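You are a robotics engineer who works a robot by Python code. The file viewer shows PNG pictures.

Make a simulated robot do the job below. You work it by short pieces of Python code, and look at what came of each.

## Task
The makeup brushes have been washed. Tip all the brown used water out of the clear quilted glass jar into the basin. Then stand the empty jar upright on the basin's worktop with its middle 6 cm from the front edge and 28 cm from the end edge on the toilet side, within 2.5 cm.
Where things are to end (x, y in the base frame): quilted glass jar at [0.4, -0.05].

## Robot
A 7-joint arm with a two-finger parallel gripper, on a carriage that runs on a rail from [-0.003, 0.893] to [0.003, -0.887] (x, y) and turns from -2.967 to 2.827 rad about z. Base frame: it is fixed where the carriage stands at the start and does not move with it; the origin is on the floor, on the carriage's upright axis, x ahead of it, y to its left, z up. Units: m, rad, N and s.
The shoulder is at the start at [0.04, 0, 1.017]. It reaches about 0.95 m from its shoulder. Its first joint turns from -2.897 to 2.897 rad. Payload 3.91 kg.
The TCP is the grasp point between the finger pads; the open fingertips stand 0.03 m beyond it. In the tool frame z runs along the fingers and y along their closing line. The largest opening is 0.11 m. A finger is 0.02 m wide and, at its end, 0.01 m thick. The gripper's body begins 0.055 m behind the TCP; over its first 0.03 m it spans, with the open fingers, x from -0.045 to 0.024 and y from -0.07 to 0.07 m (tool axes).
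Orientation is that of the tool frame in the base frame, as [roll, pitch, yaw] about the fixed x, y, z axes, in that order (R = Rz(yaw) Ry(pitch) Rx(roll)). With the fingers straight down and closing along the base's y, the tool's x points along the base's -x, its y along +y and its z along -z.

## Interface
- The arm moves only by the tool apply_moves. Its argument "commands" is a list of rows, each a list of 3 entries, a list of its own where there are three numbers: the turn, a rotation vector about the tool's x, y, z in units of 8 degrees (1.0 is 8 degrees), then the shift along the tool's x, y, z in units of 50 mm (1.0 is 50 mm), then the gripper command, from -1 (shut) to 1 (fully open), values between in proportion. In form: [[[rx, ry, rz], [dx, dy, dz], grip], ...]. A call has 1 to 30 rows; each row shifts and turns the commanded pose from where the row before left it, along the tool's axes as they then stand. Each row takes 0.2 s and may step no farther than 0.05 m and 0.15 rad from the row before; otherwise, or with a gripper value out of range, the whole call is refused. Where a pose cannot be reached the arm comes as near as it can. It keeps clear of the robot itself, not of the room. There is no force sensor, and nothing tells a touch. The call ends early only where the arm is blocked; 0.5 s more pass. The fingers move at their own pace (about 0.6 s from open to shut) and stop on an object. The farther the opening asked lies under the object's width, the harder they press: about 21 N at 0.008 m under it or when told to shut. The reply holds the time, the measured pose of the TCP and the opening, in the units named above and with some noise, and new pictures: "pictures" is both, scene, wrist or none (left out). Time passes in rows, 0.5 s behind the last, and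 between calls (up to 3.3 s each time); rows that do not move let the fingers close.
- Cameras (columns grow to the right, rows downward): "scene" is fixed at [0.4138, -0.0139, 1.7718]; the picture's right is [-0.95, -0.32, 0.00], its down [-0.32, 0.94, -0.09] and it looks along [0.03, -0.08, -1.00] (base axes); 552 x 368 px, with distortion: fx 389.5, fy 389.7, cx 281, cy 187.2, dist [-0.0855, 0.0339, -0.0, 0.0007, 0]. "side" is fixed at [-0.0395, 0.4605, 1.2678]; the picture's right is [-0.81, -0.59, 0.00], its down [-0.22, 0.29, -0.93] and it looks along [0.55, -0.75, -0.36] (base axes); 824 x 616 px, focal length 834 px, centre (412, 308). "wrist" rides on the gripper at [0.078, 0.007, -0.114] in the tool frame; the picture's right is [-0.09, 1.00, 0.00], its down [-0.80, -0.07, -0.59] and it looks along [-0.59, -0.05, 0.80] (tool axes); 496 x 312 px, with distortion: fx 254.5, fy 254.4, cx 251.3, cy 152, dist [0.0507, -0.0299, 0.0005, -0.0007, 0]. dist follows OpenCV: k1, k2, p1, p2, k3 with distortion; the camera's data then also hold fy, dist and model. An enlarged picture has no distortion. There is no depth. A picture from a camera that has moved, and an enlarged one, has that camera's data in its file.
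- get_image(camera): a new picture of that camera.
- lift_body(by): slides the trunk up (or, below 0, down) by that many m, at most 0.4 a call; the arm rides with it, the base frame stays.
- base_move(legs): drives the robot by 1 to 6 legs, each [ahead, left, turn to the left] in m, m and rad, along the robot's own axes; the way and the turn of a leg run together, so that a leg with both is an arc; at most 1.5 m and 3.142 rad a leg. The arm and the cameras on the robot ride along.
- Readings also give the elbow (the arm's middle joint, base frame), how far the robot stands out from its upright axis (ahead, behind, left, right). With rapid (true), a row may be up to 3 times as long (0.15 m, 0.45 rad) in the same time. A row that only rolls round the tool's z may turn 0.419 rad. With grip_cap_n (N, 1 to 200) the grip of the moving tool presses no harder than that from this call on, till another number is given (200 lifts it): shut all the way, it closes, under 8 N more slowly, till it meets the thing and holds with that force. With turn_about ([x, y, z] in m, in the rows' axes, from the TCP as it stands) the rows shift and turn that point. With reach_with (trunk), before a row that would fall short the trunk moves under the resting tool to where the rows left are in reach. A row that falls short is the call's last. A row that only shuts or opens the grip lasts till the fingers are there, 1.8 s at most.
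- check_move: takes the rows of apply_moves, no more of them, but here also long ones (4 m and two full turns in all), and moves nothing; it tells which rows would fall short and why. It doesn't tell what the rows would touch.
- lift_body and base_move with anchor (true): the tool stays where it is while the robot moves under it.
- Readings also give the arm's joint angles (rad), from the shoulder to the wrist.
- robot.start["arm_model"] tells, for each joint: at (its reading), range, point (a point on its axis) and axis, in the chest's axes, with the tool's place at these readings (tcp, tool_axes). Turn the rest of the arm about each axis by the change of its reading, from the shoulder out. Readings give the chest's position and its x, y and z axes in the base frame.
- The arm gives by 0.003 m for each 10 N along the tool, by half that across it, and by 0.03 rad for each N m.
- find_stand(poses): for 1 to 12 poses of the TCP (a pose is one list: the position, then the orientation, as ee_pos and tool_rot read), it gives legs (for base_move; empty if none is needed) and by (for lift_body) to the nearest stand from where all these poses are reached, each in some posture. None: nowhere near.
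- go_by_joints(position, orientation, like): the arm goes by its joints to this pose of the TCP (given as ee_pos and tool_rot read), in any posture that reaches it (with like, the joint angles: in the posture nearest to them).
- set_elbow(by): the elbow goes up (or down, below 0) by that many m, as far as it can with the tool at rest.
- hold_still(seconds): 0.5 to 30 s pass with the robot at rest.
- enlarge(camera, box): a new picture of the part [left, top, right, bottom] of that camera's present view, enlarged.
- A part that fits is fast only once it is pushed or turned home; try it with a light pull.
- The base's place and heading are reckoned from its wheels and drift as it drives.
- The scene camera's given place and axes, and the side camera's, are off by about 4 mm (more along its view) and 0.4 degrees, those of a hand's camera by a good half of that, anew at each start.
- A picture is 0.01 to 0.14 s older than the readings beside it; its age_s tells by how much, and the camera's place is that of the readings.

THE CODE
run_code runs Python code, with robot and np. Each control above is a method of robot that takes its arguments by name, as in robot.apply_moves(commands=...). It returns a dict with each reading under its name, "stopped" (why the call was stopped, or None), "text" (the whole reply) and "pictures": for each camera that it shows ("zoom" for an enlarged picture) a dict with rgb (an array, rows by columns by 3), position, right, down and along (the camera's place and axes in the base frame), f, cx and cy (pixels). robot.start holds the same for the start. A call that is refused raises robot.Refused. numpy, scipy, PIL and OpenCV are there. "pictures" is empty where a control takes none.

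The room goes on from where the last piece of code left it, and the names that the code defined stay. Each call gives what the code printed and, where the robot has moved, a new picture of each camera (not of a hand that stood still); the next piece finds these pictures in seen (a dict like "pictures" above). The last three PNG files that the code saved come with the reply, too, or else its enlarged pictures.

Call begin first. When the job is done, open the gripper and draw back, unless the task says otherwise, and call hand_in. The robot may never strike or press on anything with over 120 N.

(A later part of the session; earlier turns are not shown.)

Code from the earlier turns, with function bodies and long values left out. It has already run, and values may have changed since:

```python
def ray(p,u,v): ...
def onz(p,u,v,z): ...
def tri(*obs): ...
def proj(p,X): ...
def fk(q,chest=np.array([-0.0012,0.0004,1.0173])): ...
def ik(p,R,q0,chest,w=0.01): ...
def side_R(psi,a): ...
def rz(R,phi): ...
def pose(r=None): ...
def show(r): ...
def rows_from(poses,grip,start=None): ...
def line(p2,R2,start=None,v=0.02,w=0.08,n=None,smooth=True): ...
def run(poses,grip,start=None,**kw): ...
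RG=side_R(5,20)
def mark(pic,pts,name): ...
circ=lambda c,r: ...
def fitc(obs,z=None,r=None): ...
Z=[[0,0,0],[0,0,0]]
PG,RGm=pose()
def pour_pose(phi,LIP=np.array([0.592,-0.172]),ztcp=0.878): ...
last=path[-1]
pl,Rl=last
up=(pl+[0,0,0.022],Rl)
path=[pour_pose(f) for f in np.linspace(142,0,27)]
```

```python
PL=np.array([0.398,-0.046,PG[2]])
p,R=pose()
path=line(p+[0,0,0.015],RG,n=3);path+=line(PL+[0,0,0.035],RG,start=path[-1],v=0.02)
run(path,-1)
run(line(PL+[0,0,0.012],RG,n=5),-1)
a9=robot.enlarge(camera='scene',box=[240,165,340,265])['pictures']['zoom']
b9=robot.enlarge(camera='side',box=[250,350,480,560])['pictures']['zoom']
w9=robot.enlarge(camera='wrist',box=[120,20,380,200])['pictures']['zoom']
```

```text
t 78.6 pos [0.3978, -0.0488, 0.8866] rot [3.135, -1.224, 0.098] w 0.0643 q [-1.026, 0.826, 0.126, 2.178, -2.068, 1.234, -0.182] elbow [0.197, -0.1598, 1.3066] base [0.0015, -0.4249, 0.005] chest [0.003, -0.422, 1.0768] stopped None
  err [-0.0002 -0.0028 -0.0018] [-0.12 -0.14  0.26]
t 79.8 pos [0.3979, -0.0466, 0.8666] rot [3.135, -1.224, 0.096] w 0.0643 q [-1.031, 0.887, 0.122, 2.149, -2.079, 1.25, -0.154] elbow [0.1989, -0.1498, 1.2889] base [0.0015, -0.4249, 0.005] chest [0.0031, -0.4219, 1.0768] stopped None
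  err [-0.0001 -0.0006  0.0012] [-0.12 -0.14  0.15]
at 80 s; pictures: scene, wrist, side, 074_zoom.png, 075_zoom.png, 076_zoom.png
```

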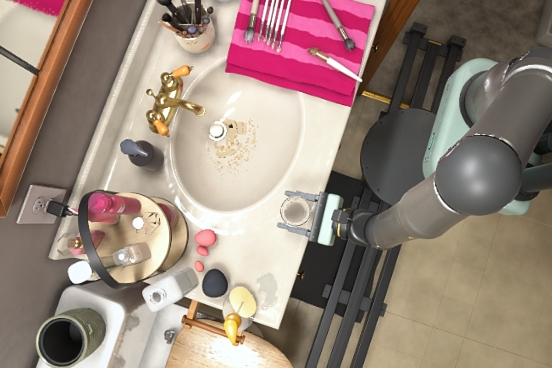

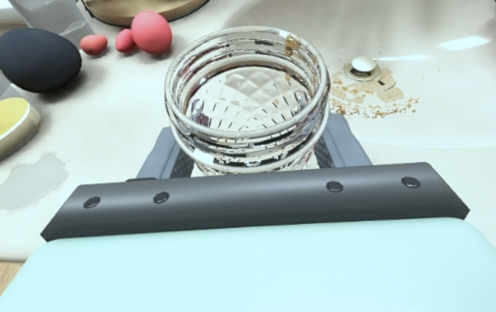

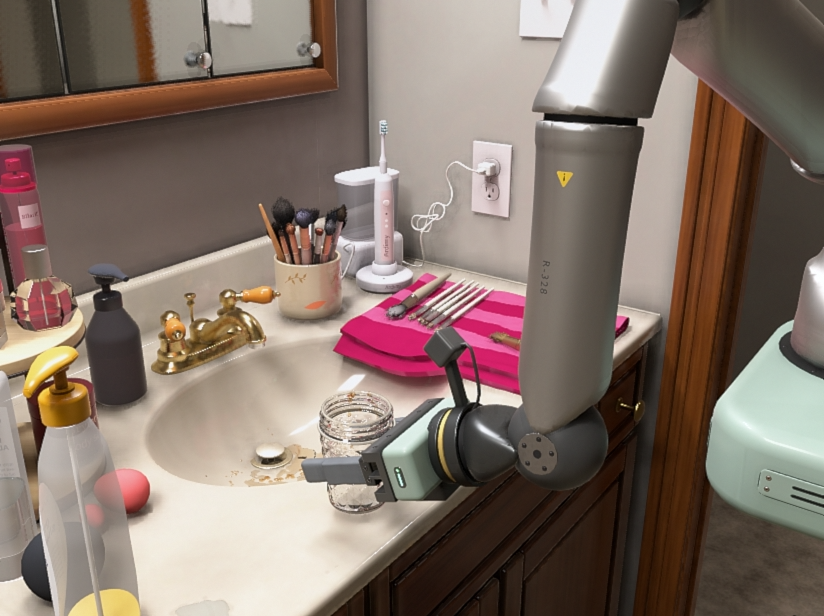

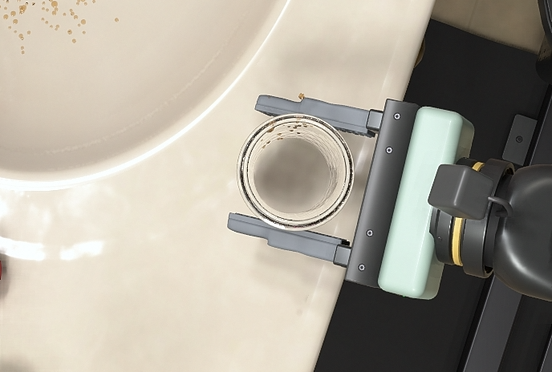

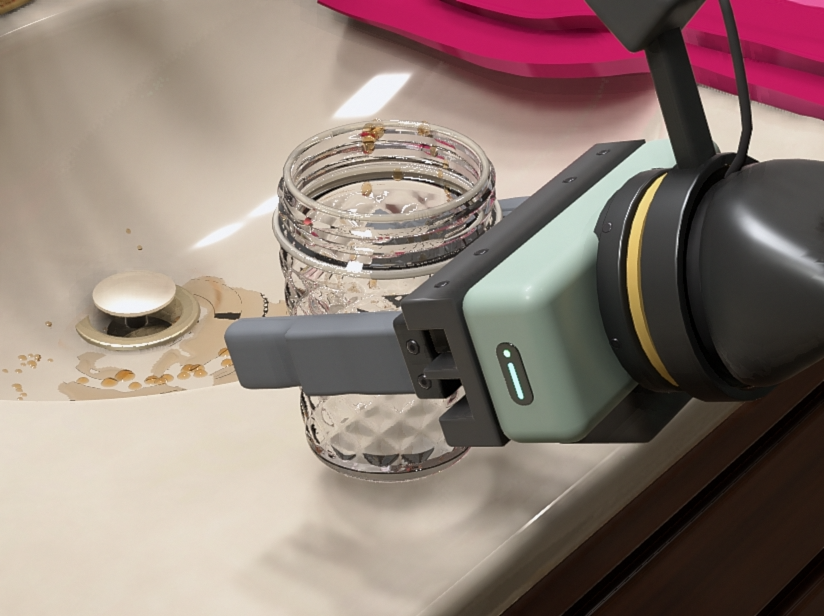

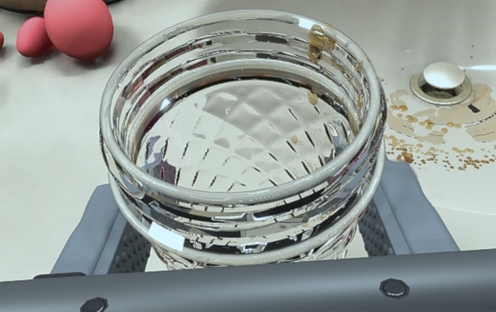

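```python
c=onz(a9,295.5,172,0.891);e1=onz(a9,314,371,0.80);e2=onz(a9,435,0,0.80);print(c,e1,e2,'from front',c[0]-(e1[0]+e2[0])/2,'from end',0.2385-c[1])
run(line(PL+[0,0,-0.0015],RG,n=8),-1)
b10=robot.enlarge(camera='side',box=[280,380,450,540])['pictures']['zoom']
w10=robot.enlarge(camera='wrist',box=[120,20,380,200])['pictures']['zoom']
```

```text
[ 0.3904 -0.0454  0.891 ] [0.3342 0.0724 0.8   ] [ 0.3356 -0.1896  0.8   ] from front 0.055477853821090106 from end 0.2838634842240329
t 81.5 pos [0.3972, -0.0437, 0.8526] rot [3.14, -1.216, 0.089] w 0.0643 q [-1.033, 0.922, 0.122, 2.129, -2.079, 1.253, -0.14] elbow [0.2061, -0.1433, 1.274] base [0.0015, -0.4249, 0.005] chest [0.0029, -0.4221, 1.0769] stopped None
  err [-0.0008  0.0023  0.0007] [-0.06  0.32  0.01]
at 82 s; pictures: scene, wrist, side, 079_zoom.png, 080_zoom.png
```

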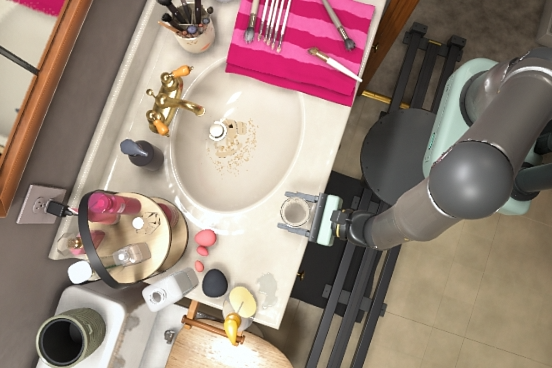

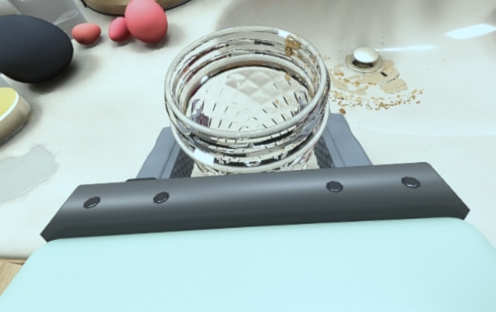

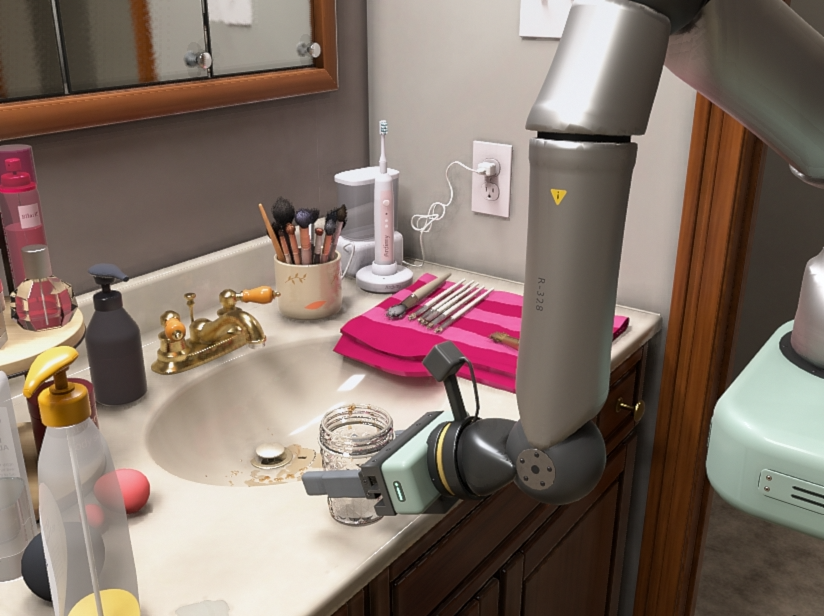

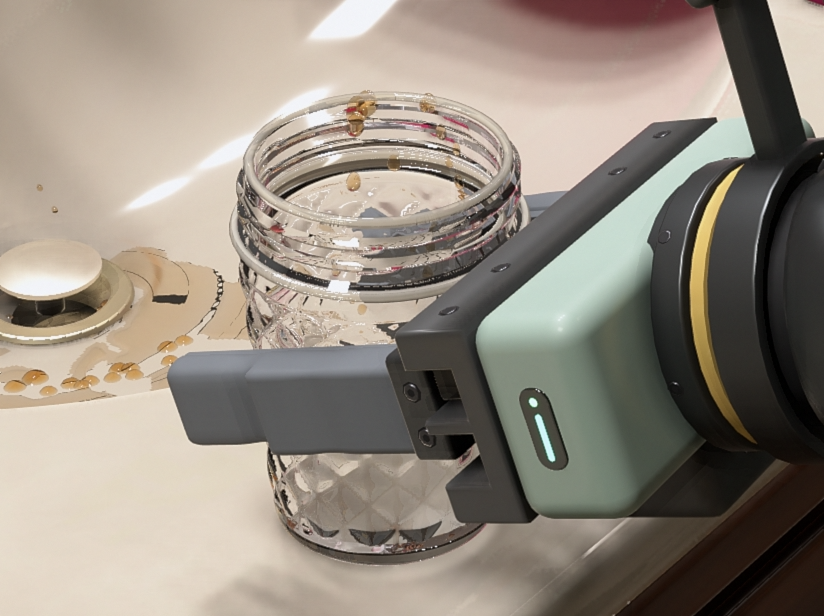

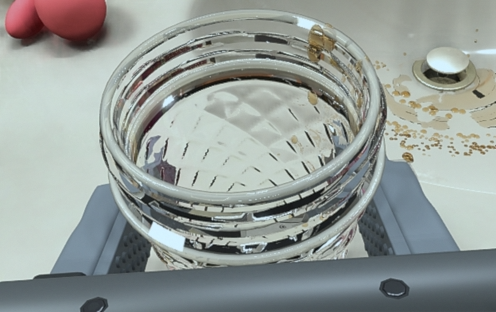

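```python
p,R=pose();PL=np.array([0.403,-0.0465,PG[2]])
path=line(p+[0,0,0.006],RG,n=3);path+=line(PL+[0,0,0.005],RG,start=path[-1],n=3);path+=line(PL+[0,0,-0.0015],RG,start=path[-1],n=5)
run(path,-1)
r=robot.apply_moves(commands=[Z+[g] for g in (0.05,0.15,0.25,0.4,0.6,0.8,1.0)]);show(r)
a11=robot.enlarge(camera='scene',box=[240,165,340,265])['pictures']['zoom']
b11=robot.enlarge(camera='side',box=[280,380,450,540])['pictures']['zoom']
```

```text
t 83.9 pos [0.4042, -0.0473, 0.8523] rot [3.133, -1.225, 0.094] w 0.0643 q [-1.026, 0.925, 0.112, 2.124, -2.094, 1.253, -0.138] elbow [0.2084, -0.1432, 1.2757] base [0.0015, -0.425, 0.005] chest [0.0028, -0.4222, 1.077] stopped None
  err [ 0.0012 -0.0008  0.0004] [-0.15 -0.2  -0.08]
t 85.8 pos [0.4034, -0.0457, 0.8504] rot [-3.127, -1.224, 0.072] w 0.1099 q [-1.026, 0.93, 0.113, 2.122, -2.096, 1.255, -0.126] elbow [0.2067, -0.1382, 1.2724] base [0.0015, -0.4249, 0.005] chest [0.003, -0.422, 1.0768] stopped None
at 86 s; pictures: scene, wrist, side, 084_zoom.png, 085_zoom.png
```

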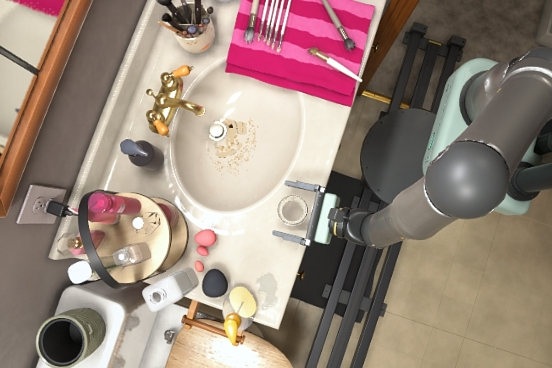

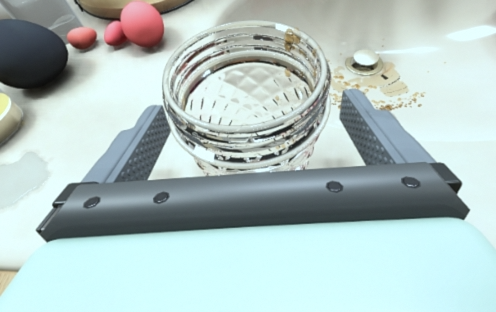

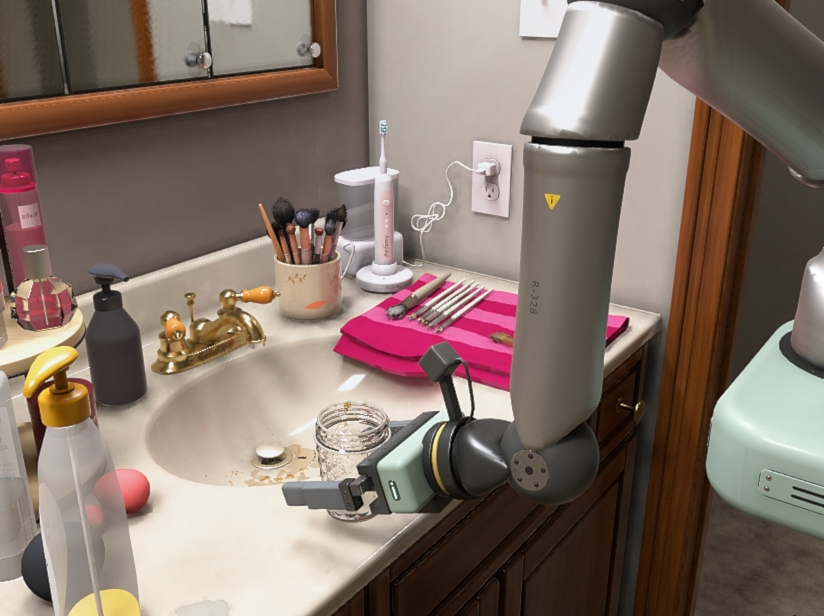

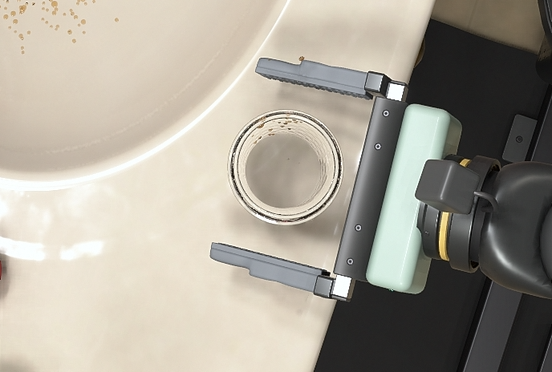

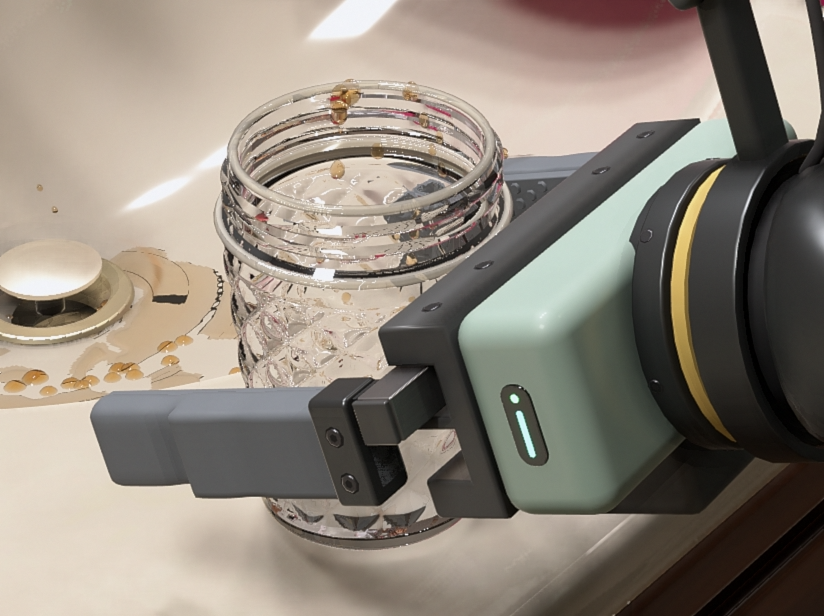

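```python
p,R=pose()
path=line(p-0.10*RG[:,2],RG,v=0.015);path+=line(path[-1][0]+[-0.01,0,0.13],RG,start=path[-1],v=0.03)
print(robot.check_move(commands=rows_from(path,1))['text'])
run(path,1)
show(robot.hold_still(seconds=2))
a12=robot.enlarge(camera='scene',box=[180,170,340,340])['pictures']['zoom']
b12=robot.enlarge(camera='side',box=[280,380,450,540])['pictures']['zoom']
a13=robot.enlarge(camera='scene',box=[140,20,380,260])['pictures']['zoom']
```

```text
every row is in reach
t 89.7 pos [0.3, -0.056, 1.0173] rot [3.134, -1.219, 0.095] w 0.1099 q [-1.122, 0.435, 0.29, 2.349, -1.726, 1.258, -0.415] elbow [0.1154, -0.2421, 1.4072] base [0.0015, -0.4249, 0.005] chest [0.003, -0.4222, 1.0768] stopped None
  err [ 0.0002 -0.0021  0.0027] [-0.16  0.14  0.03]
t 91.7 pos [0.3, -0.0557, 1.0169] rot [3.136, -1.219, 0.093] w 0.1099 q [-1.124, 0.436, 0.29, 2.349, -1.728, 1.26, -0.412] elbow [0.1181, -0.241, 1.4035] base [0.0015, -0.4249, 0.005] chest [0.003, -0.422, 1.0768] stopped None
at 92 s; pictures: scene, wrist, side, 090_zoom.png, 091_zoom.png, 092_zoom.png
```

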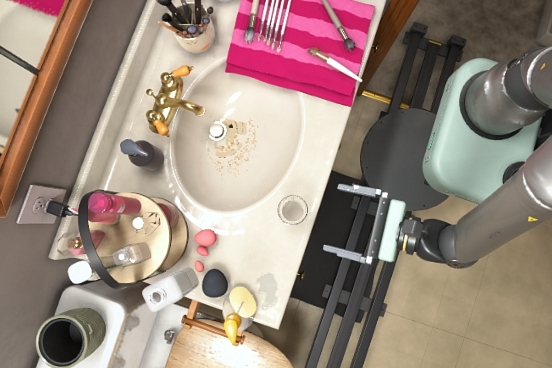

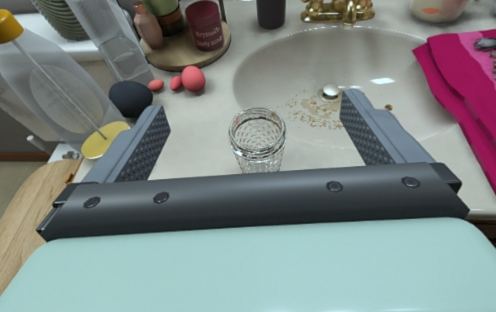

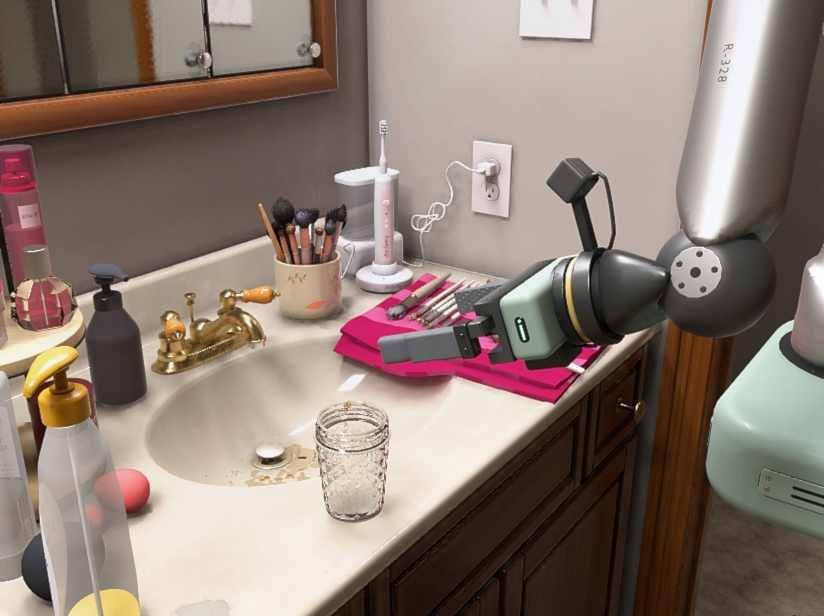

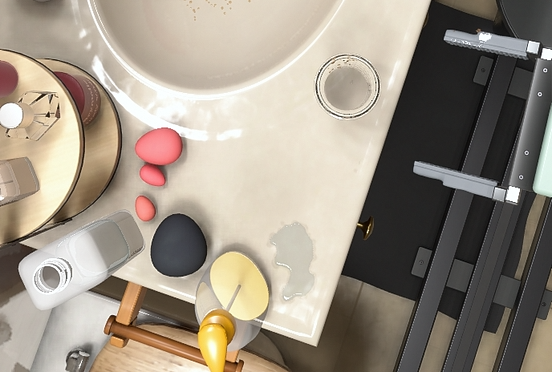

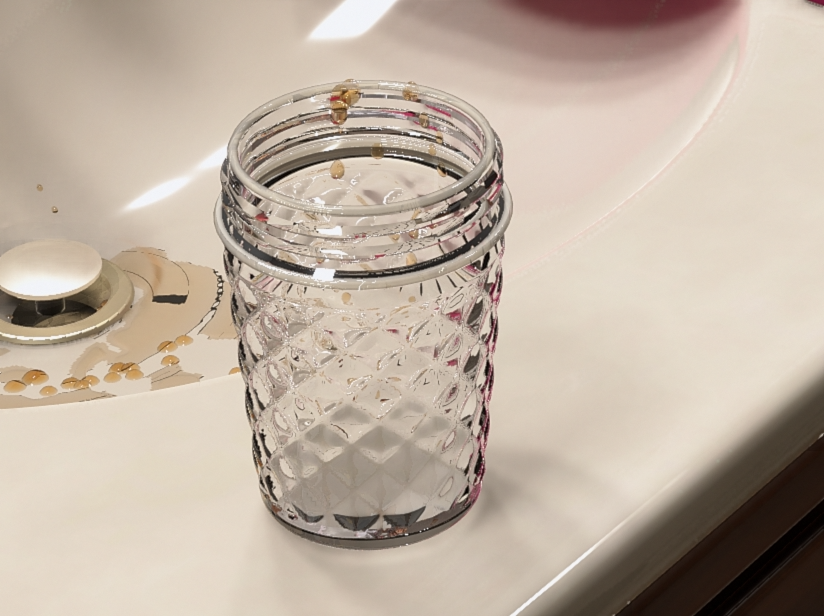

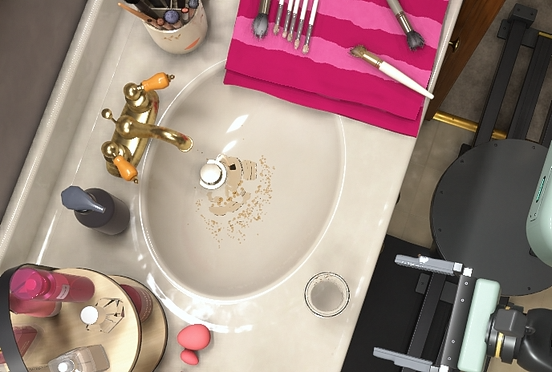

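```python
c,e=tri((a12,348,86.5),(b12,363,148));print(c,e)
cor=onz(a12,317,346,0.80);fr=onz(a12,408,70,0.80)
print('from front',c[0]-fr[0],'from end',cor[1]-c[1],'to given',np.hypot(c[0]-.4,c[1]+.05))
```

```text
[ 0.3973 -0.0454  0.8996] [0.0009, 0.0009]
from front 0.06235998988503333 from end 0.28368001135745147 to given 0.00535869558390028
at 92 s; pictures: none, as the robot has not moved
```

Request:
hand_in()

```text
Handed in.
```

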